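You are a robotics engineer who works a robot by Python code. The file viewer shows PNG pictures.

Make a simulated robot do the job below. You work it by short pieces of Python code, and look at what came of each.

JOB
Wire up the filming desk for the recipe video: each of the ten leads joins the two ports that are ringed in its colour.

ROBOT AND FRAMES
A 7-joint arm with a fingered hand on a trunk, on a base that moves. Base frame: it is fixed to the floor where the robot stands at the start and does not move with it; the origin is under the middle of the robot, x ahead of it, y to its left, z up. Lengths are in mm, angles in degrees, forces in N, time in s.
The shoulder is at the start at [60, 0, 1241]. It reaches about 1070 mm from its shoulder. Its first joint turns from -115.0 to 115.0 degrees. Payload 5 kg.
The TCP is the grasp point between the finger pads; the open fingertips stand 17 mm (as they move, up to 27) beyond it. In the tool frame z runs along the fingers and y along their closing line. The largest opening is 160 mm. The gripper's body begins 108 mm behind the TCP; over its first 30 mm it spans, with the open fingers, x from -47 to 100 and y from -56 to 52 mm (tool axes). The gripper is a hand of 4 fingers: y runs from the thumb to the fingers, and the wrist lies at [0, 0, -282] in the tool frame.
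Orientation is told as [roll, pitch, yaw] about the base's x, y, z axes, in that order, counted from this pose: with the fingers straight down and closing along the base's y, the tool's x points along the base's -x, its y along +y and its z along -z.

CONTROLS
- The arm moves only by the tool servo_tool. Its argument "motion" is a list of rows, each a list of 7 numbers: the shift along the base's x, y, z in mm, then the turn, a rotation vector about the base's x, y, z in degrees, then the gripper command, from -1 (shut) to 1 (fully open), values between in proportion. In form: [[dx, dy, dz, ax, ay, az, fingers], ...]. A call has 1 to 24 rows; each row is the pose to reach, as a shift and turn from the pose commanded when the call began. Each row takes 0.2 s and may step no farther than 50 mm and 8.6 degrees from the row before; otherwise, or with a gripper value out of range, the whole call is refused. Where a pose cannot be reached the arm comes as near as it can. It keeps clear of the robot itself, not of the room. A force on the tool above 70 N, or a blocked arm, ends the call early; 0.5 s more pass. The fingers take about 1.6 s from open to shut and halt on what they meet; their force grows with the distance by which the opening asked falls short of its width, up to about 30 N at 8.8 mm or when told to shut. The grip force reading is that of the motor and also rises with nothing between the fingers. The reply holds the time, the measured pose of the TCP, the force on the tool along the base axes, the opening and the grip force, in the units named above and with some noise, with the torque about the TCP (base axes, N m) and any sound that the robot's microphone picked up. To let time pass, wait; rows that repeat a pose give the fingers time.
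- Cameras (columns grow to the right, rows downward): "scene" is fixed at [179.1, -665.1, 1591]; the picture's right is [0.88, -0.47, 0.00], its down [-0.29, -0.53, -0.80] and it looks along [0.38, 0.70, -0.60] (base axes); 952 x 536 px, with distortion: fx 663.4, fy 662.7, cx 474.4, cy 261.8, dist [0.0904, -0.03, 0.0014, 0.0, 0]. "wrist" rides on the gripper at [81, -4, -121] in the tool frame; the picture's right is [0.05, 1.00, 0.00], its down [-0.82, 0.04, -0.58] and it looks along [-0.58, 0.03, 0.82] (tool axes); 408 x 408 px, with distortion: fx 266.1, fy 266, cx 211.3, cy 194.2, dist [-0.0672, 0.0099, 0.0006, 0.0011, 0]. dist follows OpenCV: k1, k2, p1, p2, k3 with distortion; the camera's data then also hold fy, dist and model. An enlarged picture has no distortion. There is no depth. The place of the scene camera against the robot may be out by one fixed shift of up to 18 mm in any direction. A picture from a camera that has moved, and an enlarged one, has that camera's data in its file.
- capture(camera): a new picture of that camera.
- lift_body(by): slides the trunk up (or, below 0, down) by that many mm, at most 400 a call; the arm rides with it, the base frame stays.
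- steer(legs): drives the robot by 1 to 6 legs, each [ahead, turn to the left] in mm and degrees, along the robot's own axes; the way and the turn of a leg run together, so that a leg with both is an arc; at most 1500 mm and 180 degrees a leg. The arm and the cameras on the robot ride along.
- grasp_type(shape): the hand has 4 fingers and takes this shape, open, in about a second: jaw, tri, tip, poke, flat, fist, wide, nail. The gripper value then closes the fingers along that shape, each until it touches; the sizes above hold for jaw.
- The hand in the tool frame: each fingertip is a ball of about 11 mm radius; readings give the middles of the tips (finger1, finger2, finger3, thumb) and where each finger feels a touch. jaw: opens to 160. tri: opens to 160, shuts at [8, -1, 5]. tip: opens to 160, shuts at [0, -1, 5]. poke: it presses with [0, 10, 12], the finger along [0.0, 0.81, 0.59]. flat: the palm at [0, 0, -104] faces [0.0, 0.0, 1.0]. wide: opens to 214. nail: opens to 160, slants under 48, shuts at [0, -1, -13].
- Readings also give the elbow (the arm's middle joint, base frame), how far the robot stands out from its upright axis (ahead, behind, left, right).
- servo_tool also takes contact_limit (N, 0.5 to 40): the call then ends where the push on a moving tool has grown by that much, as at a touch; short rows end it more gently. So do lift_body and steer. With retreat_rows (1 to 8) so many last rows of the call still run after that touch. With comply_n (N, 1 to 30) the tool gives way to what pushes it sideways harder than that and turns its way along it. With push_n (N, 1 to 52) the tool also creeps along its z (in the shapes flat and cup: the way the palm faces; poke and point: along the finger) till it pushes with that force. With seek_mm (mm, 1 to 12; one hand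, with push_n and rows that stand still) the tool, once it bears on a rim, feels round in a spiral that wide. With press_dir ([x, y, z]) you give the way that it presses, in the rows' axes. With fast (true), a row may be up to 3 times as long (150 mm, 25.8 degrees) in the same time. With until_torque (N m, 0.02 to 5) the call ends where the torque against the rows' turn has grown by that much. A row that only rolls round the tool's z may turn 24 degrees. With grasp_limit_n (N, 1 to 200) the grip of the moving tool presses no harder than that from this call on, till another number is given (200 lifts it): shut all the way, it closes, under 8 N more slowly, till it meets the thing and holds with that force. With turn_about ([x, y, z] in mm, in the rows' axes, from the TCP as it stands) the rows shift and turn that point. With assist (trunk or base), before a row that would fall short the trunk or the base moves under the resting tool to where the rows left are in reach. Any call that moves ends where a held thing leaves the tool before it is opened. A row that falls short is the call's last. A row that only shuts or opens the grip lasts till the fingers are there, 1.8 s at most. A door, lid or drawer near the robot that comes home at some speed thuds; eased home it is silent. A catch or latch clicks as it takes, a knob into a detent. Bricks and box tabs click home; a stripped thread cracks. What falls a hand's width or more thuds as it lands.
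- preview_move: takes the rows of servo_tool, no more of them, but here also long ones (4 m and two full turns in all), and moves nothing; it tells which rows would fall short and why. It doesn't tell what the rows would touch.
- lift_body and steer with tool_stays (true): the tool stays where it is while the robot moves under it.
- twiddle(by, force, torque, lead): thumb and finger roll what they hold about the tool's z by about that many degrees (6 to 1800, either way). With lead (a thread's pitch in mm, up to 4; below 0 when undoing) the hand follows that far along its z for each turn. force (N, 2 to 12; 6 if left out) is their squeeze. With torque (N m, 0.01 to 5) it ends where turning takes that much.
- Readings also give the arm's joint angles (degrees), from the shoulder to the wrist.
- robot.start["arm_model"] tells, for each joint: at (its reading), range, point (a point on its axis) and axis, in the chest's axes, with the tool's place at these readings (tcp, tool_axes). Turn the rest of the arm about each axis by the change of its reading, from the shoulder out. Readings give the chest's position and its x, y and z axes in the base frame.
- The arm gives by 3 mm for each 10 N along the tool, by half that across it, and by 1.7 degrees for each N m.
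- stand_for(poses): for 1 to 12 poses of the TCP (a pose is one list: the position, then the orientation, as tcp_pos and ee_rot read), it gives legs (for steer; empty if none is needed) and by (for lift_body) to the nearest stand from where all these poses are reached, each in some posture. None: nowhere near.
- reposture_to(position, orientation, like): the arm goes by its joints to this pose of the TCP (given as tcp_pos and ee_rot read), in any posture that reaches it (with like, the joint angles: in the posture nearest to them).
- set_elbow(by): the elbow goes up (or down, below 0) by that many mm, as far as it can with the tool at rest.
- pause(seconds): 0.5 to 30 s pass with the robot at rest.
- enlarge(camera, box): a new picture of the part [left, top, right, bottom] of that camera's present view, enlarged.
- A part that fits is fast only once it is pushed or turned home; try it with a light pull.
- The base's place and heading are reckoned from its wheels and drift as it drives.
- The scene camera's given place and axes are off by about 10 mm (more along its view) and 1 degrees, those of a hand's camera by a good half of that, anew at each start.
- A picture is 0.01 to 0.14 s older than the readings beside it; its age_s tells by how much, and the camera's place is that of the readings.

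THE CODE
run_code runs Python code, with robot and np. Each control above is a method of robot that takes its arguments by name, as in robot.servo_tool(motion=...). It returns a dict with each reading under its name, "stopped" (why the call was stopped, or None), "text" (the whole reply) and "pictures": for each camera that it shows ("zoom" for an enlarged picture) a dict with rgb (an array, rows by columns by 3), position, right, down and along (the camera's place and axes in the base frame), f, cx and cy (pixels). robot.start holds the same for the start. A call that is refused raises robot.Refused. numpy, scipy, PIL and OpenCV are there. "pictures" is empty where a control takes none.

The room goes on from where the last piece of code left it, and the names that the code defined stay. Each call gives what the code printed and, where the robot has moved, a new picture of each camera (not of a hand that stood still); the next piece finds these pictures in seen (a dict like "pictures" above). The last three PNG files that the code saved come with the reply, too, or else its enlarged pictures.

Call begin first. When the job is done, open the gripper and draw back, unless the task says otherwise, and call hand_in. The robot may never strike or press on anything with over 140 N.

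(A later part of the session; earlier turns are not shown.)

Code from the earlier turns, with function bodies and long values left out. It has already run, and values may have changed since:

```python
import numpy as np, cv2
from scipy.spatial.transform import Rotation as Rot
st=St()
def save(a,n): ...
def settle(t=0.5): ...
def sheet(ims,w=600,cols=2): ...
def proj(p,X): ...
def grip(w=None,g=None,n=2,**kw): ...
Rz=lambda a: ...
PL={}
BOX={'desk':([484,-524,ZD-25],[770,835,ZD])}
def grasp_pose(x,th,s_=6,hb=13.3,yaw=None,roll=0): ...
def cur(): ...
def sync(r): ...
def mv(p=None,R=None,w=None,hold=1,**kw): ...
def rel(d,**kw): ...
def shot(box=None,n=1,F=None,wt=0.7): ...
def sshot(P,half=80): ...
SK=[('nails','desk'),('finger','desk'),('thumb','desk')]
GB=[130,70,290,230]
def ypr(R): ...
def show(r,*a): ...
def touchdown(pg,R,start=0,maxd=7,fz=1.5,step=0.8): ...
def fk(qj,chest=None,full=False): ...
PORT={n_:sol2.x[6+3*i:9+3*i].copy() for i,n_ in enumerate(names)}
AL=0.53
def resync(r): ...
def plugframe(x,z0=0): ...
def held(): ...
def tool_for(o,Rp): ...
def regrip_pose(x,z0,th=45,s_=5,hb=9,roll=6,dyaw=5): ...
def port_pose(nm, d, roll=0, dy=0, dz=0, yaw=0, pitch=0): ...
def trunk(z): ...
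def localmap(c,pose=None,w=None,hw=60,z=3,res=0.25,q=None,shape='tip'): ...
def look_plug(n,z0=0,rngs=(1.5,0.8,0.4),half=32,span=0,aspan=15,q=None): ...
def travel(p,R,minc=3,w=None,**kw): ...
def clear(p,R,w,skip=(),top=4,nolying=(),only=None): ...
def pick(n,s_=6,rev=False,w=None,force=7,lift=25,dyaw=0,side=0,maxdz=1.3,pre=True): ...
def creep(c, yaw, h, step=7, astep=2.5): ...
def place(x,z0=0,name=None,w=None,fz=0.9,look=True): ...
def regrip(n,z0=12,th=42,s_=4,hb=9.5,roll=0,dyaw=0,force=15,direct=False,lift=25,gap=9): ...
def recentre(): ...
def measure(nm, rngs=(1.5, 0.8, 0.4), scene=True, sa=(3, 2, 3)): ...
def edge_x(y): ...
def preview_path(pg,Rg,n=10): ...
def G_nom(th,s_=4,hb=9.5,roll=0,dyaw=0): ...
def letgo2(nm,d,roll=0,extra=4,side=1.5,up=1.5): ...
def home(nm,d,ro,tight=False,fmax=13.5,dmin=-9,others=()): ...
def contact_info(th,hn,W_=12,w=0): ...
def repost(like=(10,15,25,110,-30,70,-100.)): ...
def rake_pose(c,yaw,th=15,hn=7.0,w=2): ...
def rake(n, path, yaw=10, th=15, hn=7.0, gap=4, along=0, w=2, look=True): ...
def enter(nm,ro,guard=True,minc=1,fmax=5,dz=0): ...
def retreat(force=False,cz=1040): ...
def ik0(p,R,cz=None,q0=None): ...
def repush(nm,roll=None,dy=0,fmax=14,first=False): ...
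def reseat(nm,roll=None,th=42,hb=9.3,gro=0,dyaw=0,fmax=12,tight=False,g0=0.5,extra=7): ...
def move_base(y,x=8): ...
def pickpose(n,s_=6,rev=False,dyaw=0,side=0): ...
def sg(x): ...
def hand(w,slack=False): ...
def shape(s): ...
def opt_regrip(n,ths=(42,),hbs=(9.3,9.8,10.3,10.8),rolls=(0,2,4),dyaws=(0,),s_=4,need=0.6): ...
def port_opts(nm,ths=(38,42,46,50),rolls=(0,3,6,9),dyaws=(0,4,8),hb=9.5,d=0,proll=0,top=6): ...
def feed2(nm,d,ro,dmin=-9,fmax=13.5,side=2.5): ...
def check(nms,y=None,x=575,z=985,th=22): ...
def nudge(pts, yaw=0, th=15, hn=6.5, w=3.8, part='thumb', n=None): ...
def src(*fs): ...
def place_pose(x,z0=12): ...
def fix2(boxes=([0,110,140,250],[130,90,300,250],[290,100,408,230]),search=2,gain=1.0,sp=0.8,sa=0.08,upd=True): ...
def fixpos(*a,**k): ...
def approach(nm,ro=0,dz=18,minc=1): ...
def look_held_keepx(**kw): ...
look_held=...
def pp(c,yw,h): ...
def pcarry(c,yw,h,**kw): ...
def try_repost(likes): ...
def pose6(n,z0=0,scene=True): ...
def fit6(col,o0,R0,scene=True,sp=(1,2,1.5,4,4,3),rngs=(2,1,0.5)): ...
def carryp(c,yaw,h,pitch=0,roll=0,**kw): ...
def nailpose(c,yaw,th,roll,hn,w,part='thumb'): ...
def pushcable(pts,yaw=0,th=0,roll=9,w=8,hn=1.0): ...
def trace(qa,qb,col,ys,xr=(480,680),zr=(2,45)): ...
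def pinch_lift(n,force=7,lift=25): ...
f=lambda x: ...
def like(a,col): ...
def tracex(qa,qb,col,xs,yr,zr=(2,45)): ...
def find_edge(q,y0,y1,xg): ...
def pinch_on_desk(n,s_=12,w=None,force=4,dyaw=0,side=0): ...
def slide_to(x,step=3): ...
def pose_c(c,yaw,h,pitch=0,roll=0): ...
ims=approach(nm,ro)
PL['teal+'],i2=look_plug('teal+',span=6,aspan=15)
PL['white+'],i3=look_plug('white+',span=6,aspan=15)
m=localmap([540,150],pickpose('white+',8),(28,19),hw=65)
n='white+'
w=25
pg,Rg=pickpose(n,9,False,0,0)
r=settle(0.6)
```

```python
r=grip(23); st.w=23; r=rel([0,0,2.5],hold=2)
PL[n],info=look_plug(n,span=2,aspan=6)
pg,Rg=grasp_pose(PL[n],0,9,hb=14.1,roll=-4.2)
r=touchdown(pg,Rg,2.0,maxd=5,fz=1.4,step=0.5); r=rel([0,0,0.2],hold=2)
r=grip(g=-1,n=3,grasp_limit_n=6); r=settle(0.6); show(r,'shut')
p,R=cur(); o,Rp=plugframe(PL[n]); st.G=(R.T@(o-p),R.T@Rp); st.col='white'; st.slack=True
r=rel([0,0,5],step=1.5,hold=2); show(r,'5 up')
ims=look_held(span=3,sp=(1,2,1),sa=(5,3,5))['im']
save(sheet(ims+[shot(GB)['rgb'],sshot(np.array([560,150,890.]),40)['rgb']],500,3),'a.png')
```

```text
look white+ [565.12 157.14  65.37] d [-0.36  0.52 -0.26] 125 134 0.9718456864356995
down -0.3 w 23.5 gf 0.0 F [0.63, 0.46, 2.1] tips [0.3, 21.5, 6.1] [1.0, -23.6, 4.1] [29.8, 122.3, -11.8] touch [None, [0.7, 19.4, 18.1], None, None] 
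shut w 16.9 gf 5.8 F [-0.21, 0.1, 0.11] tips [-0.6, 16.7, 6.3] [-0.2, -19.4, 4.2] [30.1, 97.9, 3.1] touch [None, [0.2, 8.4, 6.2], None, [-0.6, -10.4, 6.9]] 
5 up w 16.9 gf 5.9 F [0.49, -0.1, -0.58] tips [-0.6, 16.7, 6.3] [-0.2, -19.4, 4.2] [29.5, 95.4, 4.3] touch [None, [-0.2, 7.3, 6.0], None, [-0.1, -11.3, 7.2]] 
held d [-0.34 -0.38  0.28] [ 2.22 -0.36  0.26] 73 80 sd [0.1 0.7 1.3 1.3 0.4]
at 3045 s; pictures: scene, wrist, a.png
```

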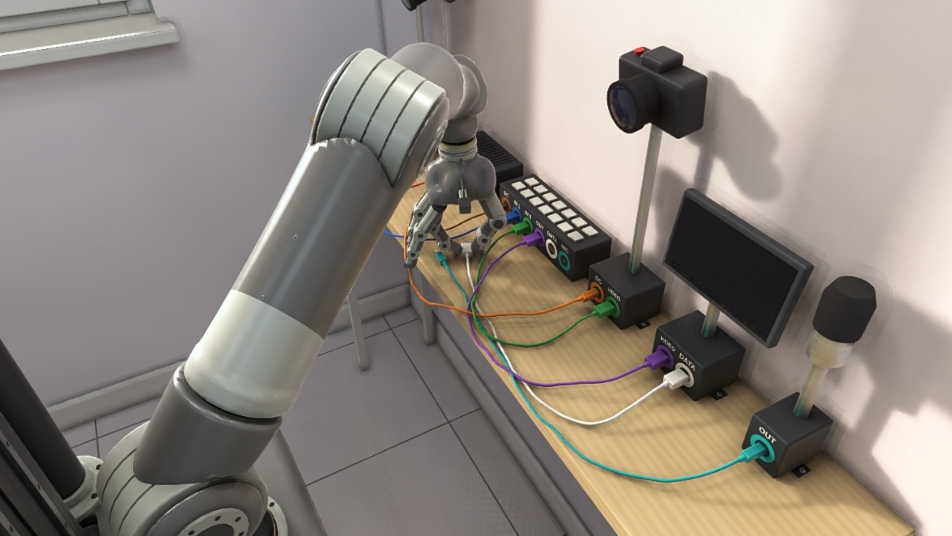

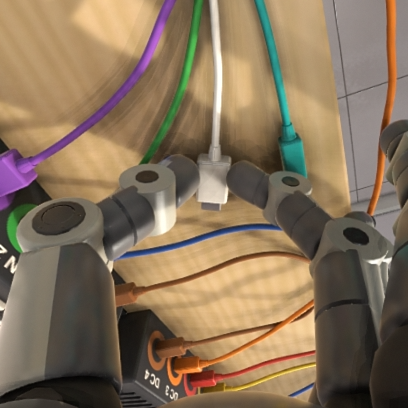

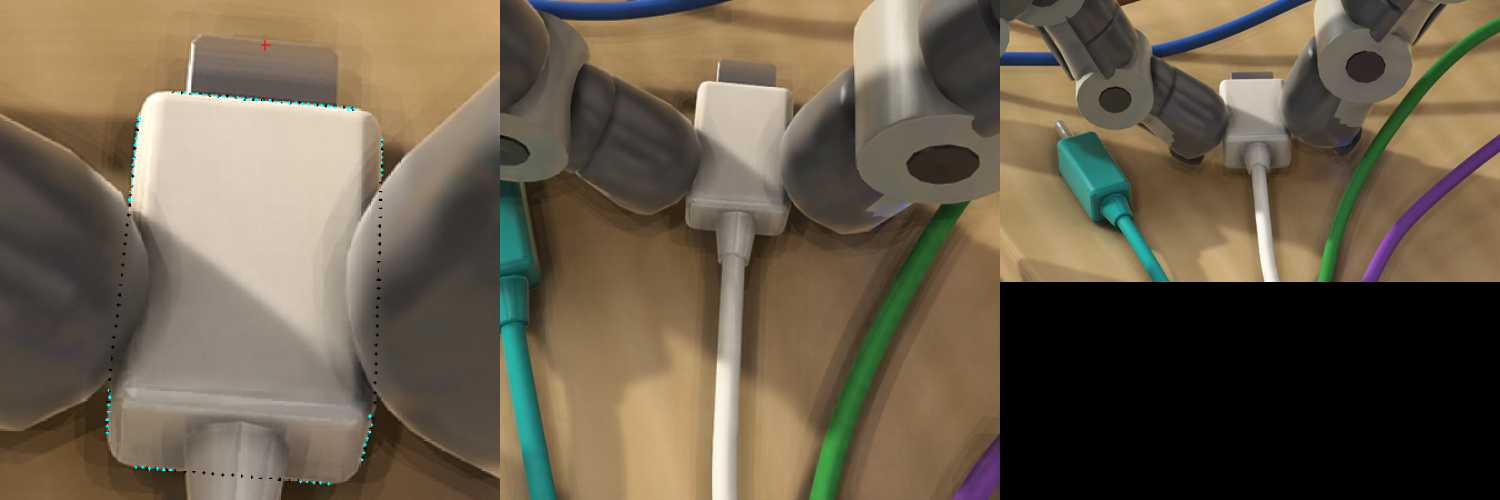

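```python
r=rel([-1,-1,9],step=2,hold=2); show(r); ims=look_held(span=2,sp=(1,2,1),sa=(5,3,5))['im']
r=rel([-1,-1,8],step=2,hold=2); show(r); ims+=look_held(span=2,sp=(1,2,1),sa=(5,3,5))['im']
del PL['white+']
r=creep([543,158],76,28,step=4); ims+=look_held(span=2,sp=(1,2,1),sa=(5,3,5))['im']
PL['teal+'],i2=look_plug('teal+',span=2,aspan=6)
save(sheet(ims+[i2['im'],shot(GB)['rgb']],380,5),'a.png'); print(held()[0],ypr(held()[1]))
```

```text
w 16.9 gf 5.6 F [0.04, 0.06, -0.05] tips [-0.6, 16.7, 6.3] [-0.2, -19.4, 4.2] [29.5, 95.4, 4.3] touch [None, [-0.5, 8.7, 5.8], None, [-0.4, -11.7, 6.7]] 
held d [ 0.08  0.04 -0.05] [ 0.66 -0.53  0.31] 72 78 sd [0.1 0.7 1.3 1.4 0.5]
w 16.9 gf 6.1 F [0.27, 0.02, 0.08] tips [-0.6, 16.7, 6.3] [-0.2, -19.4, 4.2] [29.5, 95.4, 4.3] touch [None, [0.9, 8.5, 6.9], None, [0.3, -11.8, 6.8]] 
held d [ 0.13  0.01 -0.09] [ 0.   -0.15  0.01] 74 79 sd [0.1 0.7 1.3 1.5 0.5]
creep [543, 158] w 16.9 5.8 [-0.4, -0.2, 0.2]
held d [-0.06 -0.03  0.12] [-0.33 -0.39 -0.24] 71 80 sd [0.1 0.7 1.3 1.4 0.5]
look teal+ [518.71 162.99  86.95] d [0.24 1.41 0.41] 50 55 0.5890560746192932
[546.49 171.54 907.81] [ 2.55 -1.43 75.71]
at 3049 s; pictures: scene, wrist, a.png
```

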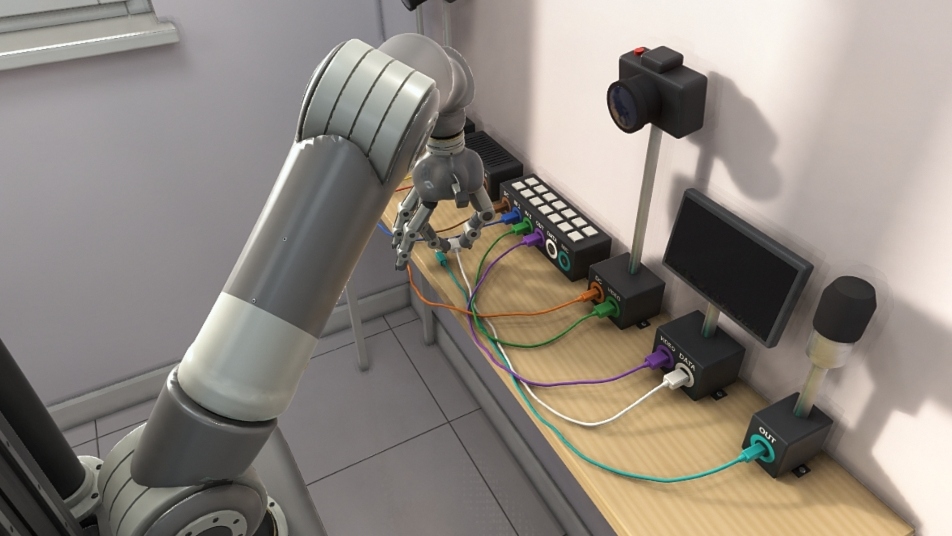

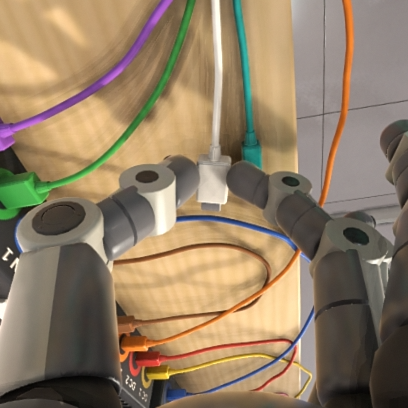

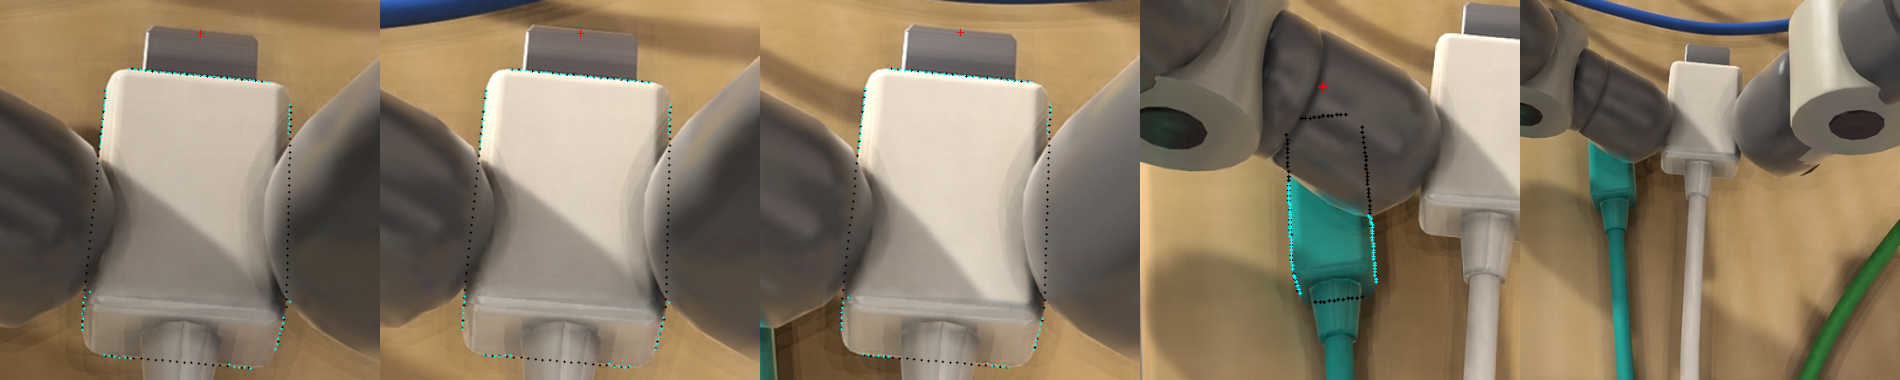

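```python
xt=PL['teal+']; xw=np.array([xt[0]-0.1,xt[1]-1.5,88.])
P=pose_c(xw[:2],xw[2],27,0,0.5); r=mv(*P,step=4,astep=2,hold=2); print(r['joint angles'])
ims=look_held(span=2,sp=(1,2,1),sa=(5,3,5))['im']
m=localmap([520,110],hw=60,z=14)
save(sheet(ims+[m,shot(GB)['rgb']],500,3),'a.png'); print(held()[0],ypr(held()[1]))
```

```text
[-6.2, 34.2, 46.6, 94.0, -52.4, 74.2, -132.9]
held d [-0.04 -0.    0.03] [0.03 0.01 0.01] 71 79 sd [0.1 0.7 1.3 1.4 0.5]
[518.98 175.65 906.57] [ 0.55 -0.09 87.99]
at 3051 s; pictures: scene, wrist, a.png
```

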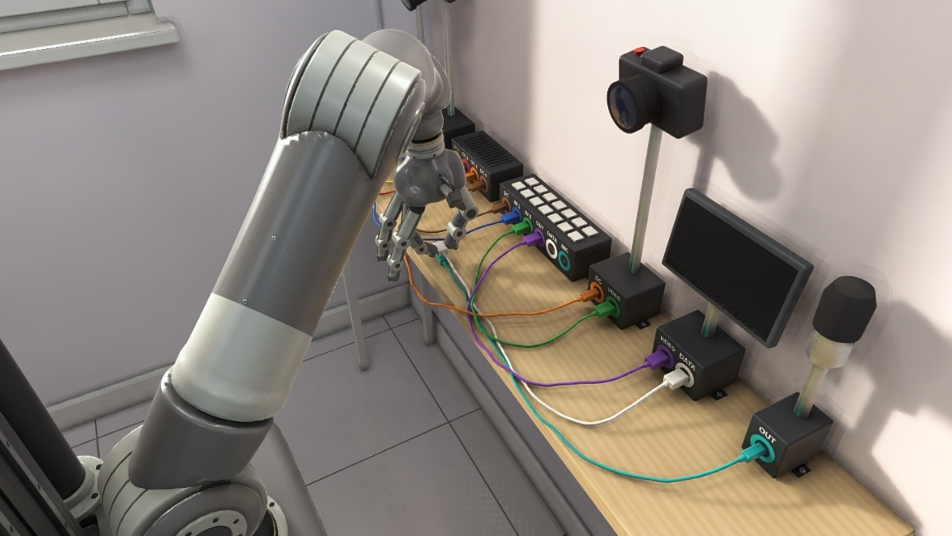

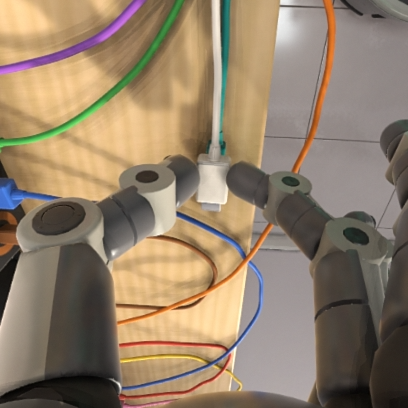

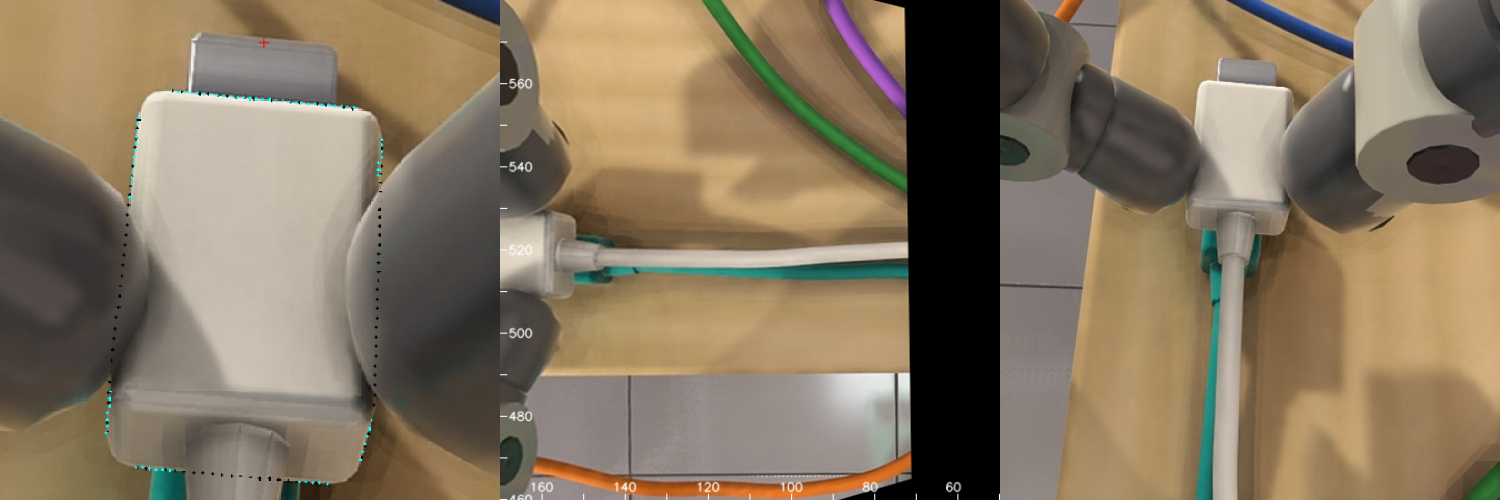

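```python
xt2,i2=look_plug('teal+',span=0); 
xw[0]=(xt[0]+xt2[0])/2-0.1
ims=place(xw,12,name='white+',w=25)
save(sheet([i2['im']]+ims+[shot(GB)['rgb'],sshot(np.array([520,160,895.]),40)['rgb']],380,5),'a.png'); print(PL)
```

```text
look teal+ [517.94 162.75  89.56] d [-0.77 -0.24  2.61] 23 113 None
held d [-0.04  0.08  0.08] [0.4  0.19 0.33] 72 79 sd [0.1 0.8 0.9 1.4 0.3]
set down at -0.5 [0.04, -0.29, 1.94]
look white+ [518.88 162.23  88.16] d [0.66 0.74 0.16] 131 135 0.9618740081787109
{'teal+': array([518.71, 162.99,  86.95]), 'white+': array([518.88, 162.23,  88.16])}
at 3059 s; pictures: scene, wrist, a.png
```

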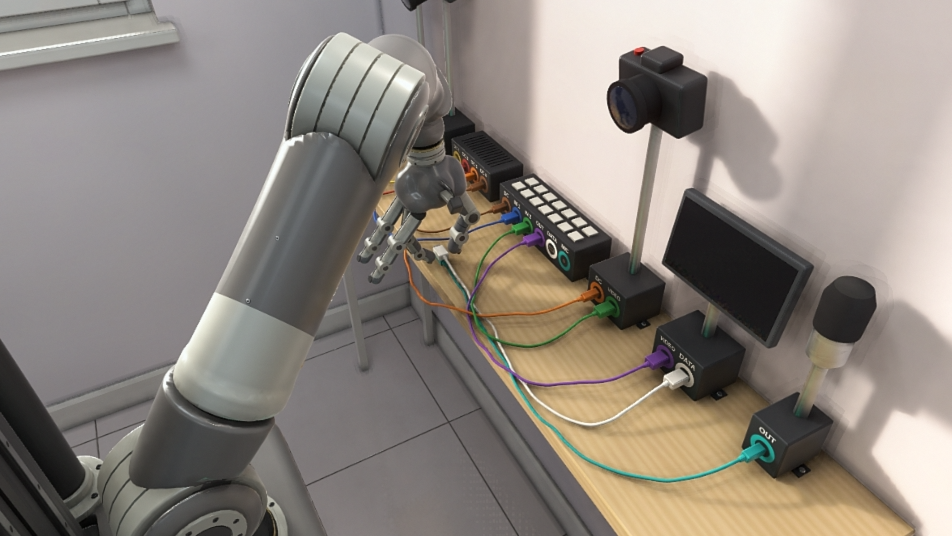

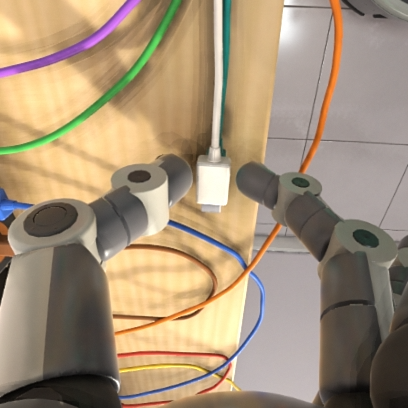

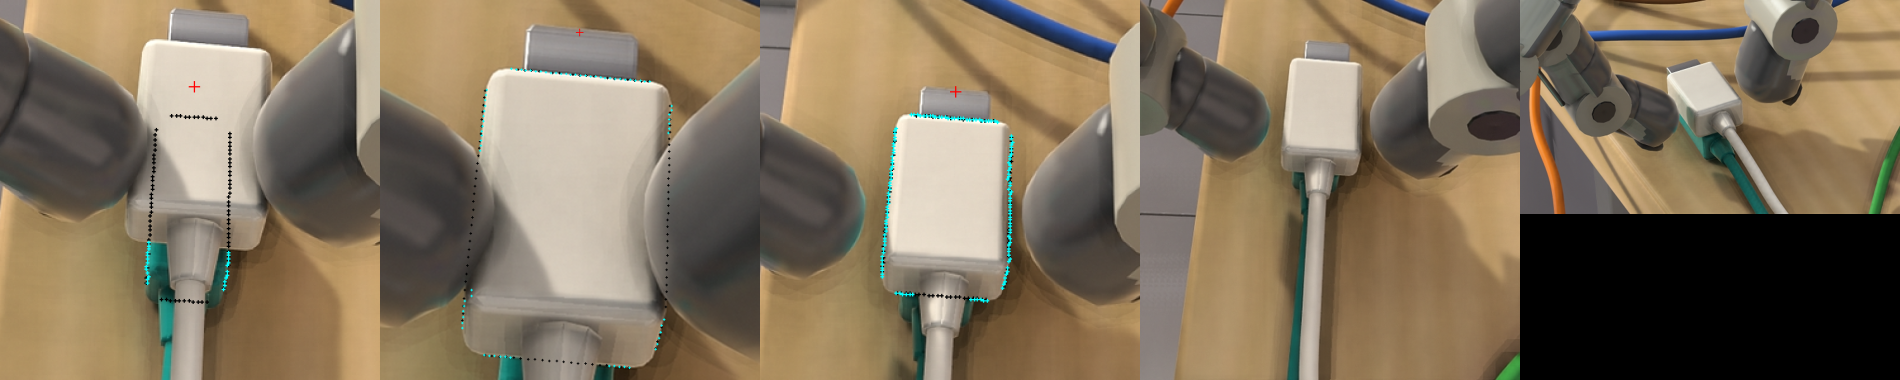

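```python
r=rel([0,0,30],step=6); trunk(980)
print({k:(np.round(v[0]).tolist(),np.round(v[1]).tolist()) for k,v in BOX.items() if k[0] in 'Bc'}, list(hand(20).keys()))
P=regrip_pose(PL['white+'],12,42,3.5,10,9,8); st.slack=True
for ww in (15,22,27): print(ww,clear(*P,ww,nolying=['white+'],top=4))
st.slack=False
print('wrist',P[0]+[0,0,50]+P[1]@[0,0,-282]); print(preview_path(P[0]+[0,0,50],P[1])[:200])
qq,e=ik0(P[0]+[0,0,50],P[1],None,[30,45,69,100,-14,58,-168]); print(qq,e); print(np.round(fk(np.array(qq,float),np.array(st.last['chest position']),full=True)[2]))
save(shot(GB)['rgb'],'a.png')
```

```text
{'B': ([682.0, -125.0, 880.0], [760.0, -37.0, 946.0]), 'Bpole': ([720.0, -90.0, 937.0], [760.0, -72.0, 1247.0]), 'camA': ([698, 475, 1190], [760, 615, 1300]), 'camB': ([703, -150, 1190], [760, -10, 1300])} ['finger', 'thumb', 'nails', 'idleF', 'idleR', 'body', 'cam']
15 [(2.5, 'nails', 'desk'), (4.0, 'thumb', 'teal+'), (7.5, 'thumb', 'desk'), (8.3, 'finger', 'teal+')]
22 [(1.8, 'nails', 'desk'), (6.7, 'thumb', 'teal+'), (6.8, 'thumb', 'desk'), (11.0, 'thumb', 'teal+boot')]
27 [(1.4, 'nails', 'desk'), (6.3, 'thumb', 'desk'), (8.7, 'thumb', 'teal+'), (13.1, 'thumb', 'teal+boot')]
wrist [ 580.09  -34.72 1160.69]
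every row is in reach
[32, 40, 70, 100, -11, 61, -168] 0.0
[[  72. -228.  881.]
 [  72. -228.  981.]
 [ 137. -265. 1070.]
 [ 315. -324. 1269.]
 [ 415. -240. 1253.]
 [ 572.  -44. 1160.]
 [ 558.    1. 1108.]]
at 3063 s; pictures: scene, wrist, a.png
```

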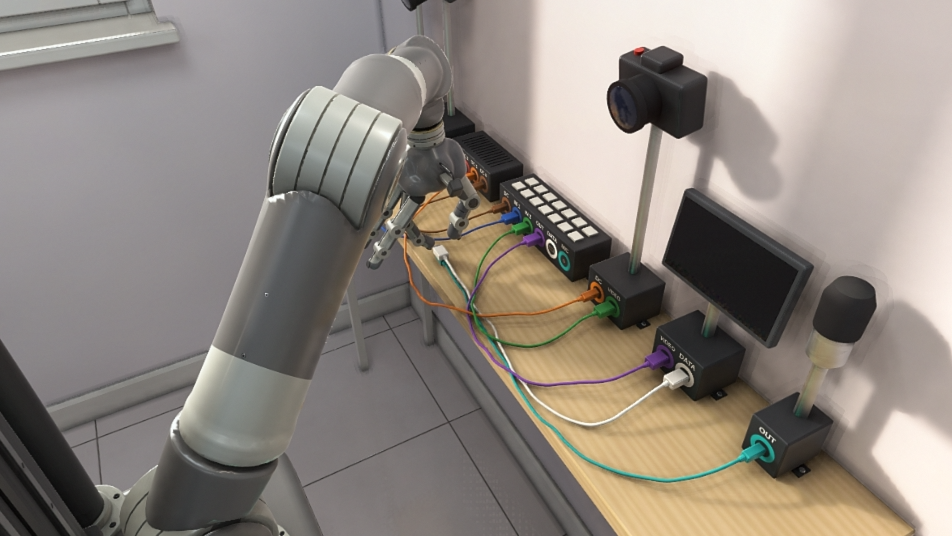

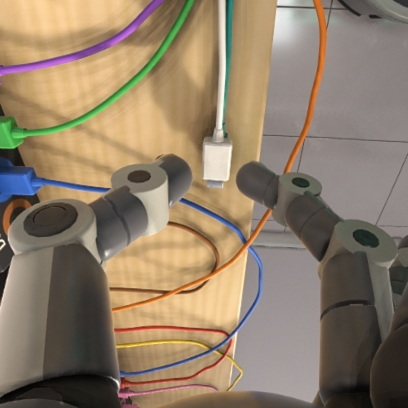

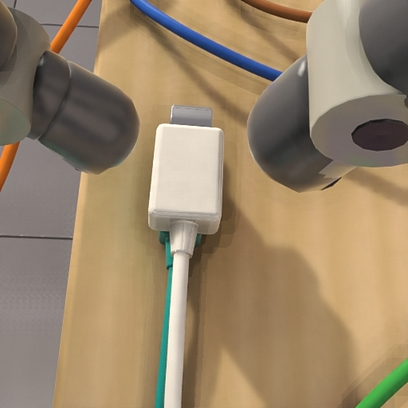

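```python
z=sshot(np.array([690,-80,1240.]),80); 
im=z['rgb'].copy()
for X in (650,670,690):
    for Z in (1210,1245,1280):
        uv=proj(z,np.array([X,-81.,Z])); cv2.drawMarker(im,(int(uv[0]),int(uv[1])),(255,255,0),cv2.MARKER_CROSS,8,1); cv2.putText(im,'%d,%d'%(X,Z),(int(uv[0])+3,int(uv[1])-3),0,0.35,(255,255,0),1)
save(im,'a.png')
```

```text
at 3063 s; pictures: a.png
```

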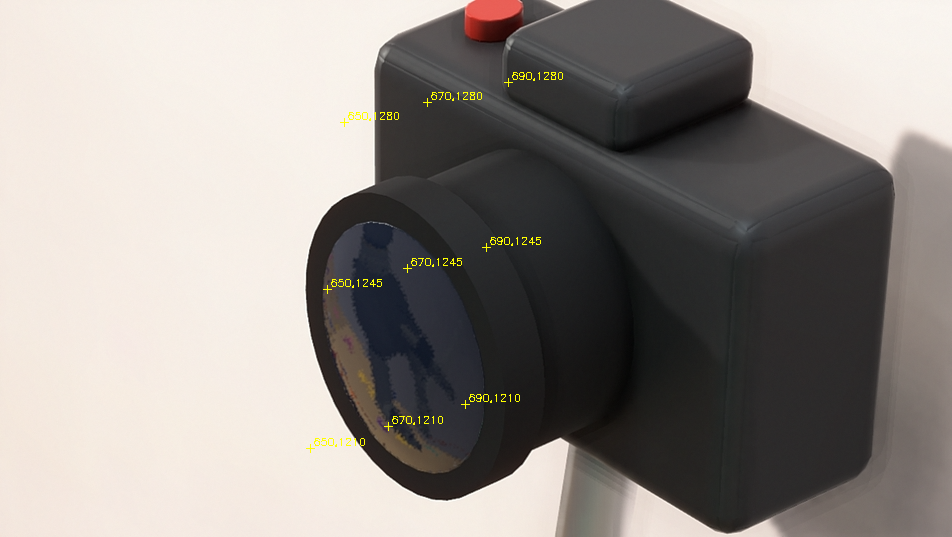

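```python
ims=regrip('white+',12,th=42,s_=3.5,hb=10,roll=9,dyaw=8,force=14,gap=8)
save(sheet(ims+[shot(GB)['rgb']],450,3),'a.png'); print(st.G,G_nom(42,3.5,10,9,8)[0])
```

```text
[(8.7, 'thumb', 'teal+'), (13.1, 'thumb', 'teal+boot'), (13.3, 'finger', 'teal+')]
look white+ [519.06 162.9   88.42] d [0.17 0.67 0.26] 113 123 0.4020041227340698
low white+ [ 0.03 -0.04  0.11 -3.3  -0.17  0.55] 59 108
at plug [0.07, 0.13, 0.01] None [35.6, 51.0, 77.6, 105.1, -25.8, 52.5, -153.7]
low white+ [ 0.09 -0.65  0.44 -1.02 -0.27  0.74] 48 103
shut w 17.0 gf 14.3 F [0.05, -0.11, 0.13] tips [0.2, 16.3, 5.6] [0.9, -20.6, 3.0] [29.7, 94.8, 3.9] touch [None, [0.3, 8.5, 4.9], None, [0.7, -10.0, 4.5]] 
held d [-0.65  2.2  -0.29] [ 3.23 -5.24  4.25] 39 55 sd [0.4 0.4 0.8 0.6 0.9]
(array([-16.03,  -2.18,  22.17]), array([[-0.8 ,  0.04, -0.6 ],
       [-0.06,  0.99,  0.15],
       [ 0.59,  0.16, -0.79]])) [-15.85  -4.73  23.55]
at 3074 s; pictures: scene, wrist, a.png
```

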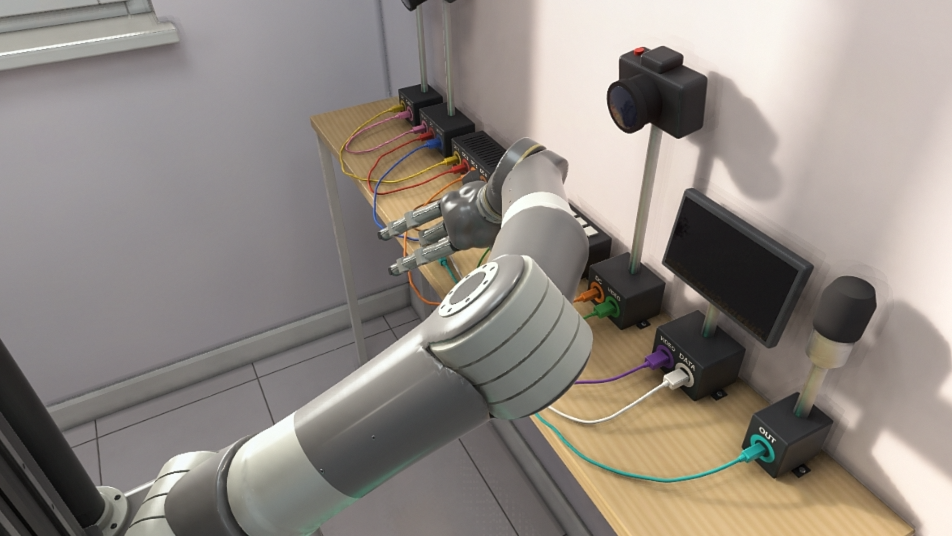

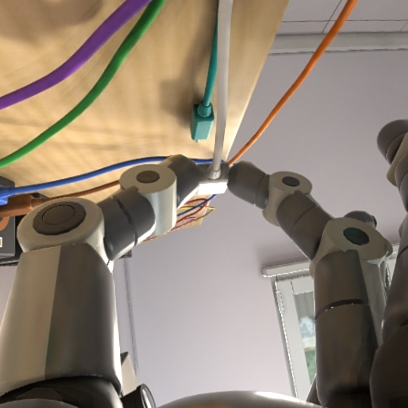

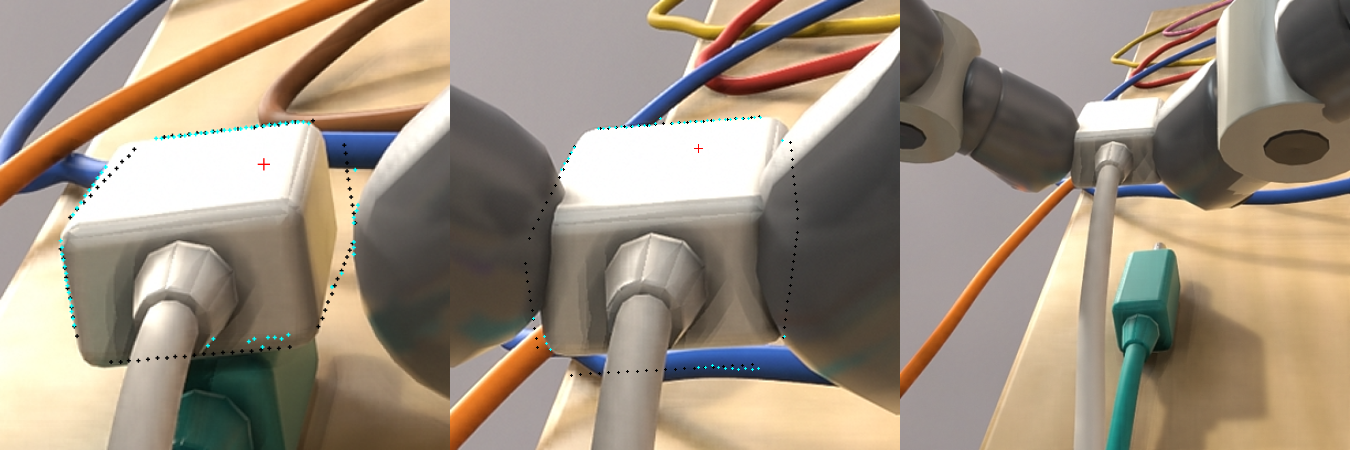

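```python
o_n,R_n=G_nom(42,3.5,10,9,8); Rfix=Rot.from_euler('xyz',[3,0,2.5],degrees=True).as_matrix(); piv=np.array([-24,0,3.])
Rg_=R_n@Rfix; st.G=(o_n+R_n@piv-Rg_@piv,Rg_); recentre(); print(st.G)
r=carryp([530,155],75,62,pitch=12,step=8)
r=carryp([560,135],48,72,pitch=15,step=10); show(r)
r=carryp([590,100],20,72,pitch=15,step=10); show(r)
save(sheet([shot(GB)['rgb'],sshot(np.array([550,70,900.]),110)['rgb']],700,2),'a.png')
```

```text
recentre -0.5
(array([-15.81,  -4.03,  23.73]), array([[-0.75,  0.02, -0.66],
       [-0.09,  0.99,  0.14],
       [ 0.65,  0.17, -0.74]]))
[530, 155] 75 62 [32.4, 35.3, 75.1, 102.2, -26.2, 57.8, -138.7] 17.0
[560, 135] 48 72 [31.3, 22.3, 68.7, 106.4, -20.4, 47.8, -112.0] 17.0
w 17.0 gf 13.6 F [0.2, 0.0, -0.5] tips [0.2, 16.3, 5.6] [0.9, -20.6, 3.0] [29.7, 94.8, 3.9] touch [None, [0.1, 8.8, 4.5], None, [-1.1, -10.1, 5.5]] 
[590, 100] 20 72 [22.3, 12.8, 55.7, 109.7, -22.5, 40.9, -80.0] 17.0
w 17.0 gf 14.3 F [0.0, 0.1, -0.9] tips [0.2, 16.3, 5.6] [0.9, -20.6, 3.0] [29.7, 94.8, 3.9] touch [None, [-0.1, 8.2, 5.1], None, [0.1, -9.4, 4.3]]
at 3077 s; pictures: scene, wrist, a.png
```

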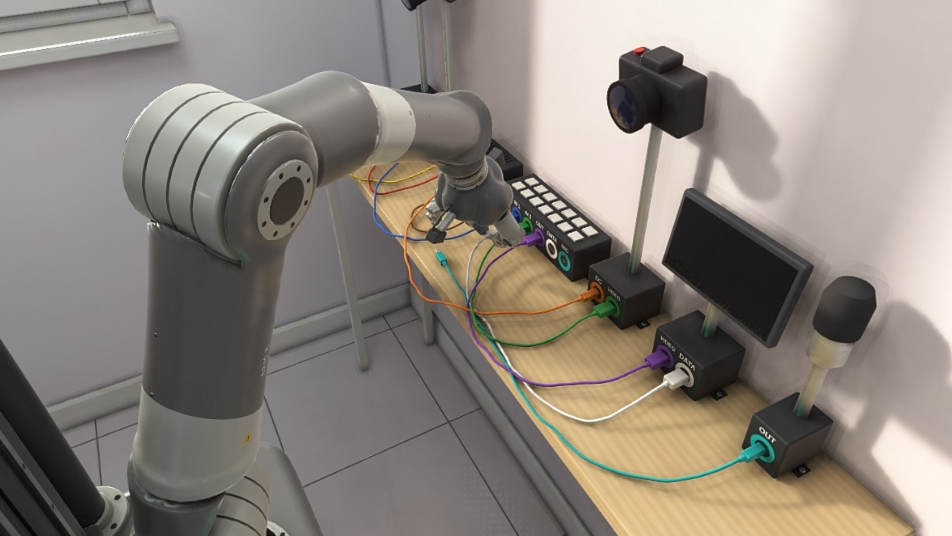

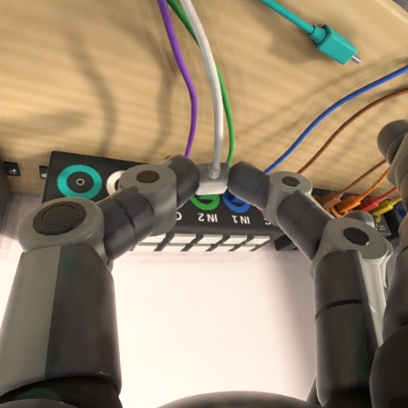

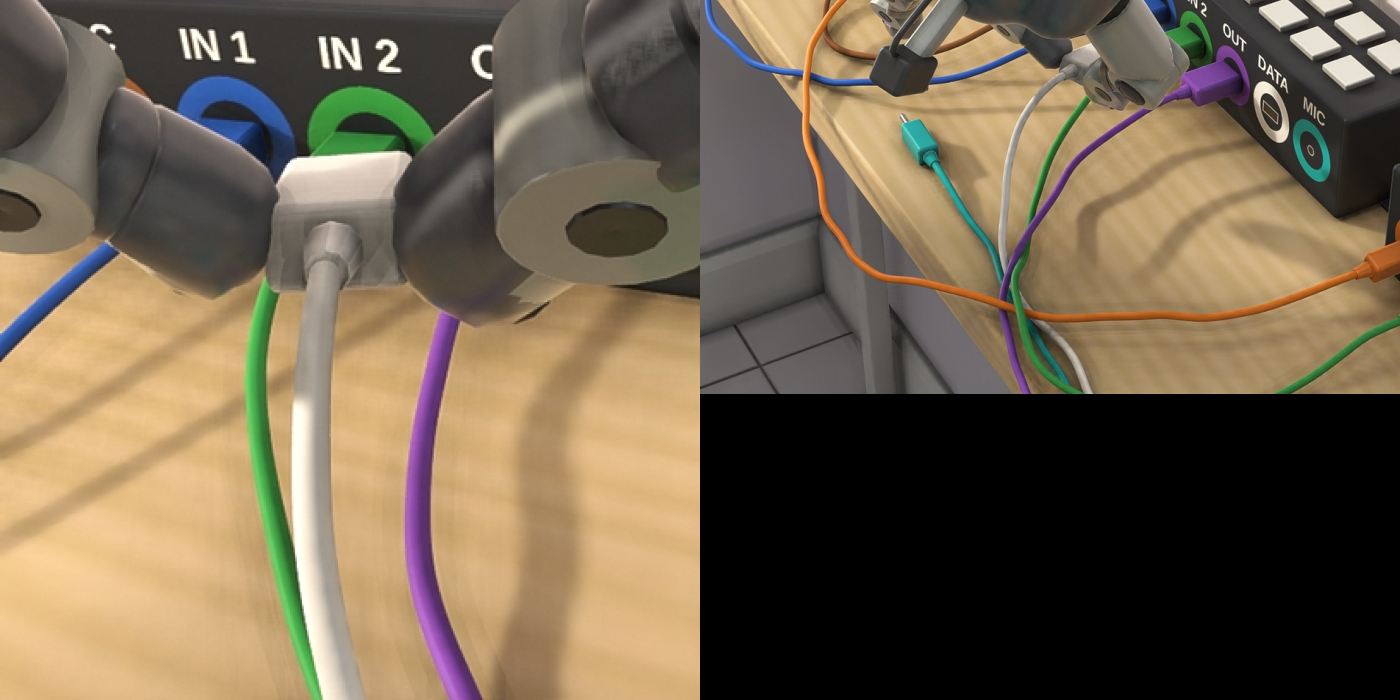

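```python
nm='S_white'
r=carryp([608,72],3,68,pitch=6,step=10); trunk(950)
r=carryp([614,PORT[nm][1]],0,60,step=8); show(r)
Gn=st.G
ims=measure(nm,rngs=(2,1.2,0.8,0.4),sa=(3,2,3)); ims+=measure(nm)
save(sheet(ims,500,4),'a.png'); print(st.G)
```

```text
[608, 72] 3 68 [9.8, 7.0, 43.3, 117.3, -40.8, 29.5, -40.9] 17.1
[614, np.float64(67.29441344810314)] 0 60 [5.3, 4.2, 39.9, 119.5, -54.7, 28.0, -24.0] 17.1
w 17.1 gf 13.8 F [-0.5, -0.2, -1.1] tips [-0.5, 17.0, 6.1] [0.9, -20.6, 3.0] [29.7, 94.8, 3.9] touch [None, [-0.1, 9.5, 5.5], None, [-0.2, -9.9, 3.4]] 
fix2 [-0.87 -0.03  0.87] [-0.1   0.12 -0.11] [('B_orange', 0.8), ('S_green', 0.37), ('S_white', 0.31), ('S_teal', 0.35), ('S_brown', 0.63), ('S_blue', 0.66)]
scene [-0.21 -0.27  0.3 ] 4
measure [-0.47  0.66  0.57  3.13 -2.22  1.98] [(52, 55), (57, 65)] 98 sd [0.1 0.2 0.1 0.7 0.3 0.8]
fix2 [ 0.02 -0.02  0.06] [-0.05  0.11 -0.04] [('B_orange', 0.8), ('S_green', 0.37), ('S_white', 0.31), ('S_teal', 0.36), ('S_brown', 0.66), ('S_blue', 0.67)]
scene [-0.1   0.16  0.16] 4
measure [-0.07 -0.18  0.04  0.24  0.02  0.35] [(52, 55), (58, 67)] 96 sd [0.1 0.2 0.1 0.7 0.3 0.7]
(array([-16.42,  -2.23,  22.58]), array([[-0.78,  0.02, -0.63],
       [-0.05,  0.99,  0.09],
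       [ 0.63,  0.1 , -0.77]]))
at 3081 s; pictures: scene, wrist, a.png
```

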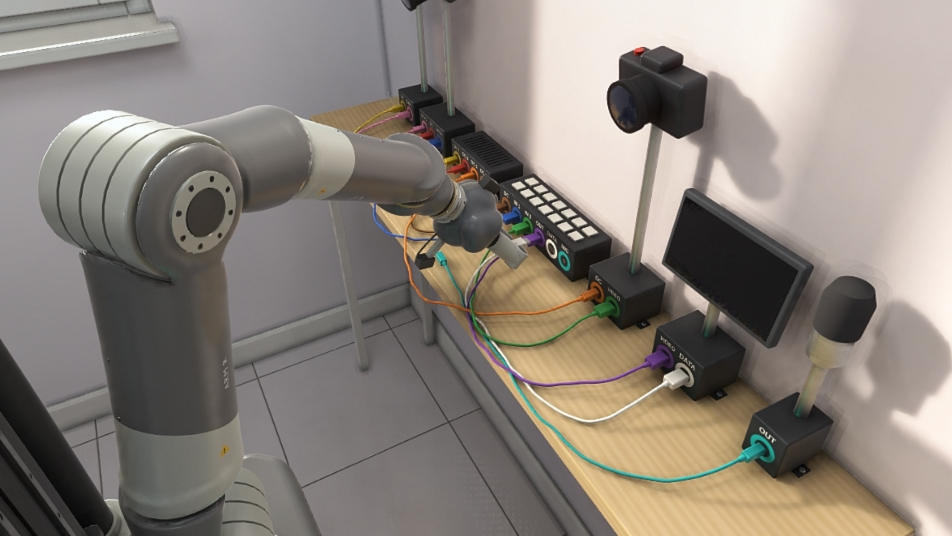

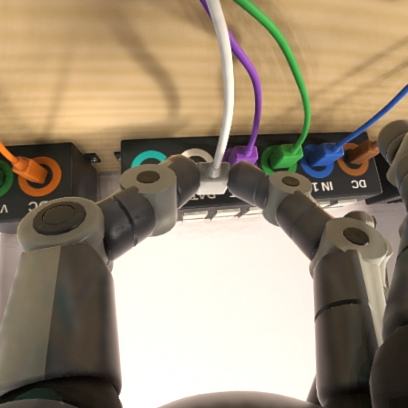

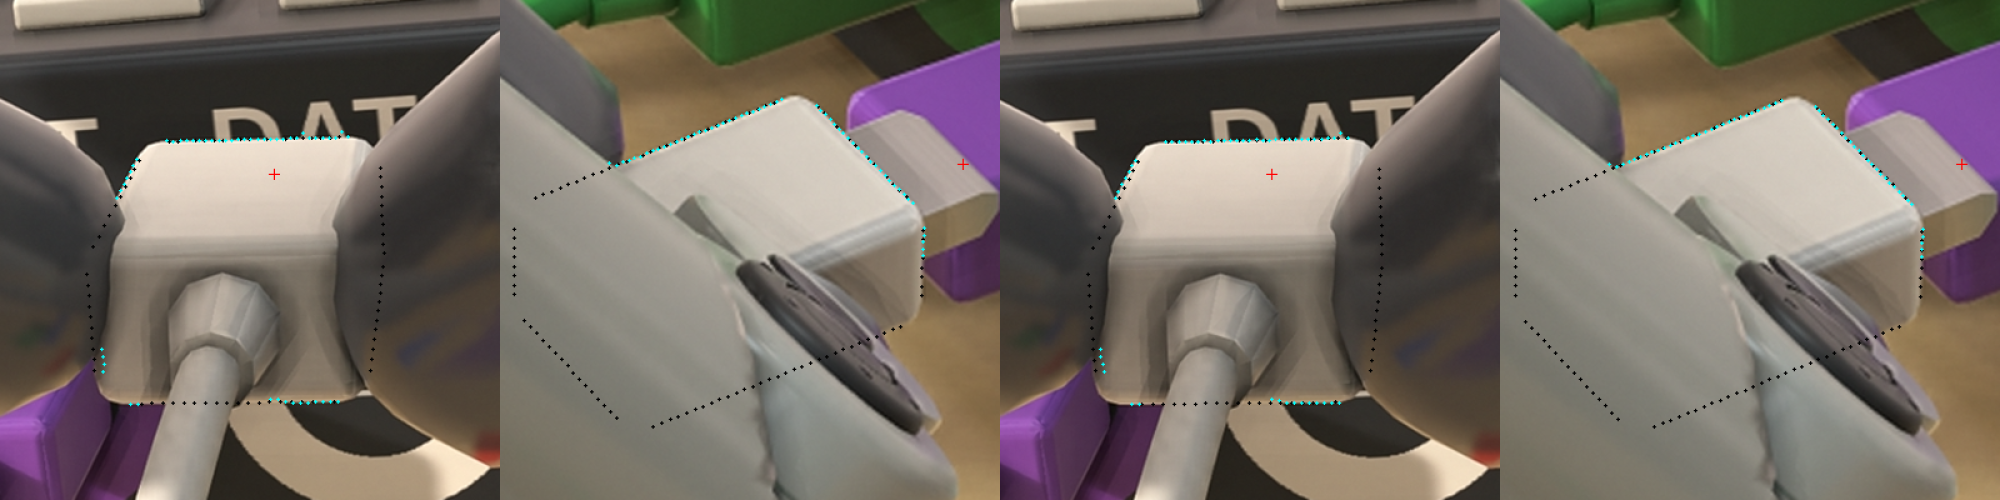

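```python
r=carryp([622,PORT[nm][1]-12],0,53,step=6); r=settle(0.5)
ims=measure(nm); G1=st.G
r=carryp([622,PORT[nm][1]+2],0,66,step=6); r=settle(0.5)
ims+=measure(nm); G2=st.G
for G in (G1,G2): print(G[0],ypr(R_n.T@G[1]))
st.G=((G1[0]+G2[0])/2,Rot.from_matrix([G1[1],G2[1]]).mean().as_matrix())
for d in (12,8,6,4,2): print(d,clear(*tool_for(*port_pose(nm,d,0)),17,top=3))
save(sheet(ims,500,4),'a.png')
```

```text
[622, np.float64(55.29441344810314)] 0 53 [4.2, 6.9, 39.4, 117.1, -57.8, 34.2, -25.3] 17.1
fix2 [-0.57 -0.11 -0.7 ] [-0.04 -0.35 -0.09] [('B_orange', 0.76), ('B_green', 0.62), ('S_brown', 0.49), ('S_blue', 0.68), ('S_green', 0.33)]
scene [-0.2  -0.02  0.24] 3
measure [ 0.06 -0.06  0.05  0.83  0.1   0.46] [(53, 56), (50, 60)] 85 sd [0.1 0.3 0.1 0.8 0.3 0.8]
[622, np.float64(69.29441344810314)] 0 66 [2.7, 7.9, 40.1, 113.8, -57.9, 39.0, -27.1] 17.1
fix2 [0.66 0.82 0.24] [ 0.24 -0.03 -0.08] [('B_orange', 0.82), ('B_green', 0.4), ('S_green', 0.47), ('S_white', 0.4), ('S_teal', 0.49), ('S_brown', 0.71), ('S_blue', 0.68)]
scene [-0.26 -0.22  0.25] 4
measure [ 0.03  0.28 -0.11 -0.68 -0.49 -0.31] [(49, 57), (54, 63)] 101 sd [0.1 0.3 0.1 0.6 0.3 0.8]
[-16.47  -2.06  22.62] [ 7.13 -2.34  5.12]
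[-16.57  -1.94  22.6 ] [ 6.46 -2.8   4.75]
12 [(1.1, 'finger', 'boot_S_purple'), (1.6, 'nails', 'plug_S_purple'), (2.3, 'finger', 'plug_S_purple')]
8 [(-1.0, 'finger', 'plug_S_purple'), (1.1, 'finger', 'boot_S_purple'), (1.5, 'nails', 'plug_S_purple')]
6 [(-2.4, 'finger', 'plug_S_purple'), (1.0, 'finger', 'boot_S_purple'), (1.4, 'nails', 'plug_S_purple')]
4 [(-3.8, 'finger', 'plug_S_purple'), (-0.0, 'idleFs', 'S'), (1.0, 'finger', 'boot_S_purple')]
2 [(-4.8, 'finger', 'plug_S_purple'), (-2.0, 'idleFs', 'S'), (1.0, 'finger', 'boot_S_purple')]
at 3084 s; pictures: scene, wrist, a.png
```

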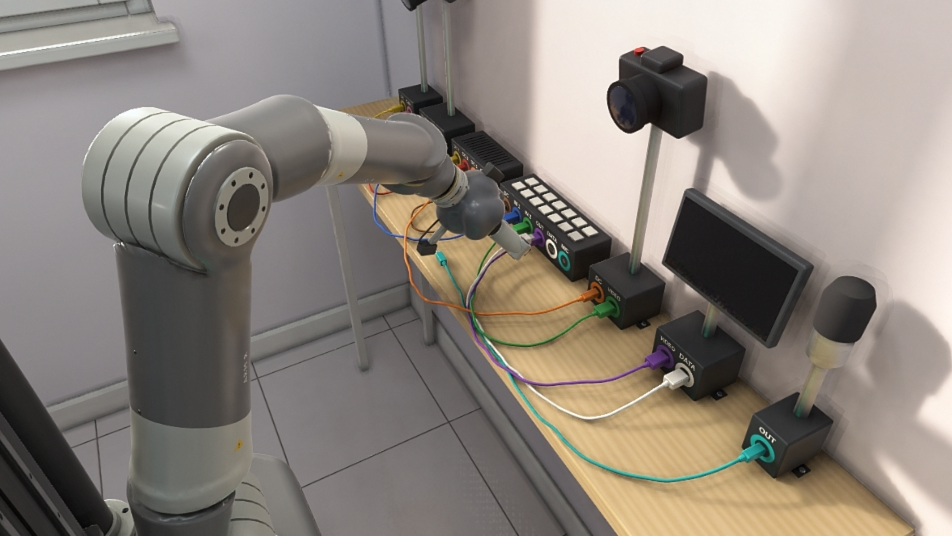

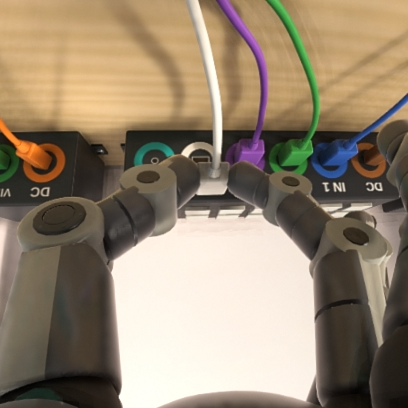

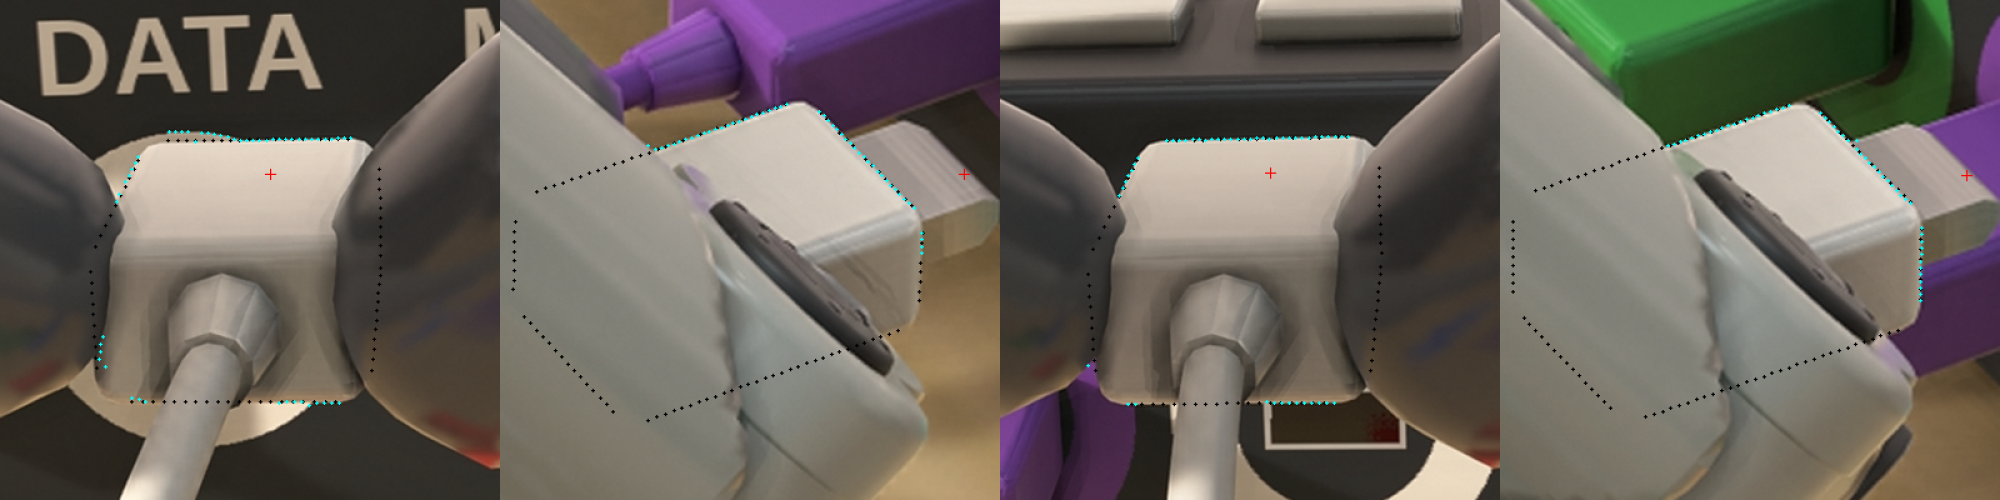

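```python
_pp0=port_pose
st.pyaw=0; st.ppitch=0
def port_pose(nm,d,roll=0,dy=0,dz=0,yaw=0,pitch=0):
    if not(st.pyaw or st.ppitch): return _pp0(nm,d,roll,dy,dz,yaw,pitch)
    Rp=Rz(AL)@Rot.from_euler('zyx',[st.pyaw,st.ppitch,roll],degrees=True).as_matrix(); k=np.clip(d+1,6,9.0)
    return PORT[nm]+Rz(AL)@np.array([-d+k,dy,dz])-k*Rp[:,0],Rp
for yw_,pt,ro in ((0,0,0),(2,0,1.5),(3,0,2),(3,1.5,2),(3.5,2,2.5)):
    st.pyaw,st.ppitch=yw_,pt
    print(yw_,pt,ro,[clear(*tool_for(*port_pose(nm,d,ro)),16,top=1)[0] for d in (12,8,6,5,4)])
st.pyaw,st.ppitch=3,1.5
save(shot(GB)['rgb'],'a.png')
```

```text
0 0 0 [(1.4, 'finger', 'boot_S_purple'), (-0.7, 'finger', 'plug_S_purple'), (-2.1, 'finger', 'plug_S_purple'), (-2.8, 'finger', 'plug_S_purple'), (-3.5, 'finger', 'plug_S_purple')]
2 0 1.5 [(3.0, 'nails', 'plug_S_purple'), (0.9, 'finger', 'plug_S_purple'), (-0.4, 'finger', 'plug_S_purple'), (-1.1, 'finger', 'plug_S_purple'), (-1.7, 'finger', 'plug_S_purple')]
3 0 2 [(3.5, 'nails', 'plug_S_purple'), (1.7, 'finger', 'plug_S_purple'), (0.3, 'finger', 'plug_S_purple'), (-0.3, 'finger', 'plug_S_purple'), (-1.0, 'finger', 'plug_S_purple')]
3 1.5 2 [(3.5, 'nails', 'plug_S_purple'), (1.8, 'finger', 'plug_S_purple'), (0.6, 'finger', 'plug_S_purple'), (-0.1, 'finger', 'plug_S_purple'), (-0.6, 'finger', 'plug_S_purple')]
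3.5 2 2.5 [(3.8, 'nails', 'plug_S_purple'), (2.3, 'finger', 'plug_S_purple'), (1.1, 'finger', 'plug_S_purple'), (0.5, 'finger', 'plug_S_purple'), (-0.0, 'finger', 'plug_S_purple')]
at 3084 s; pictures: a.png
```

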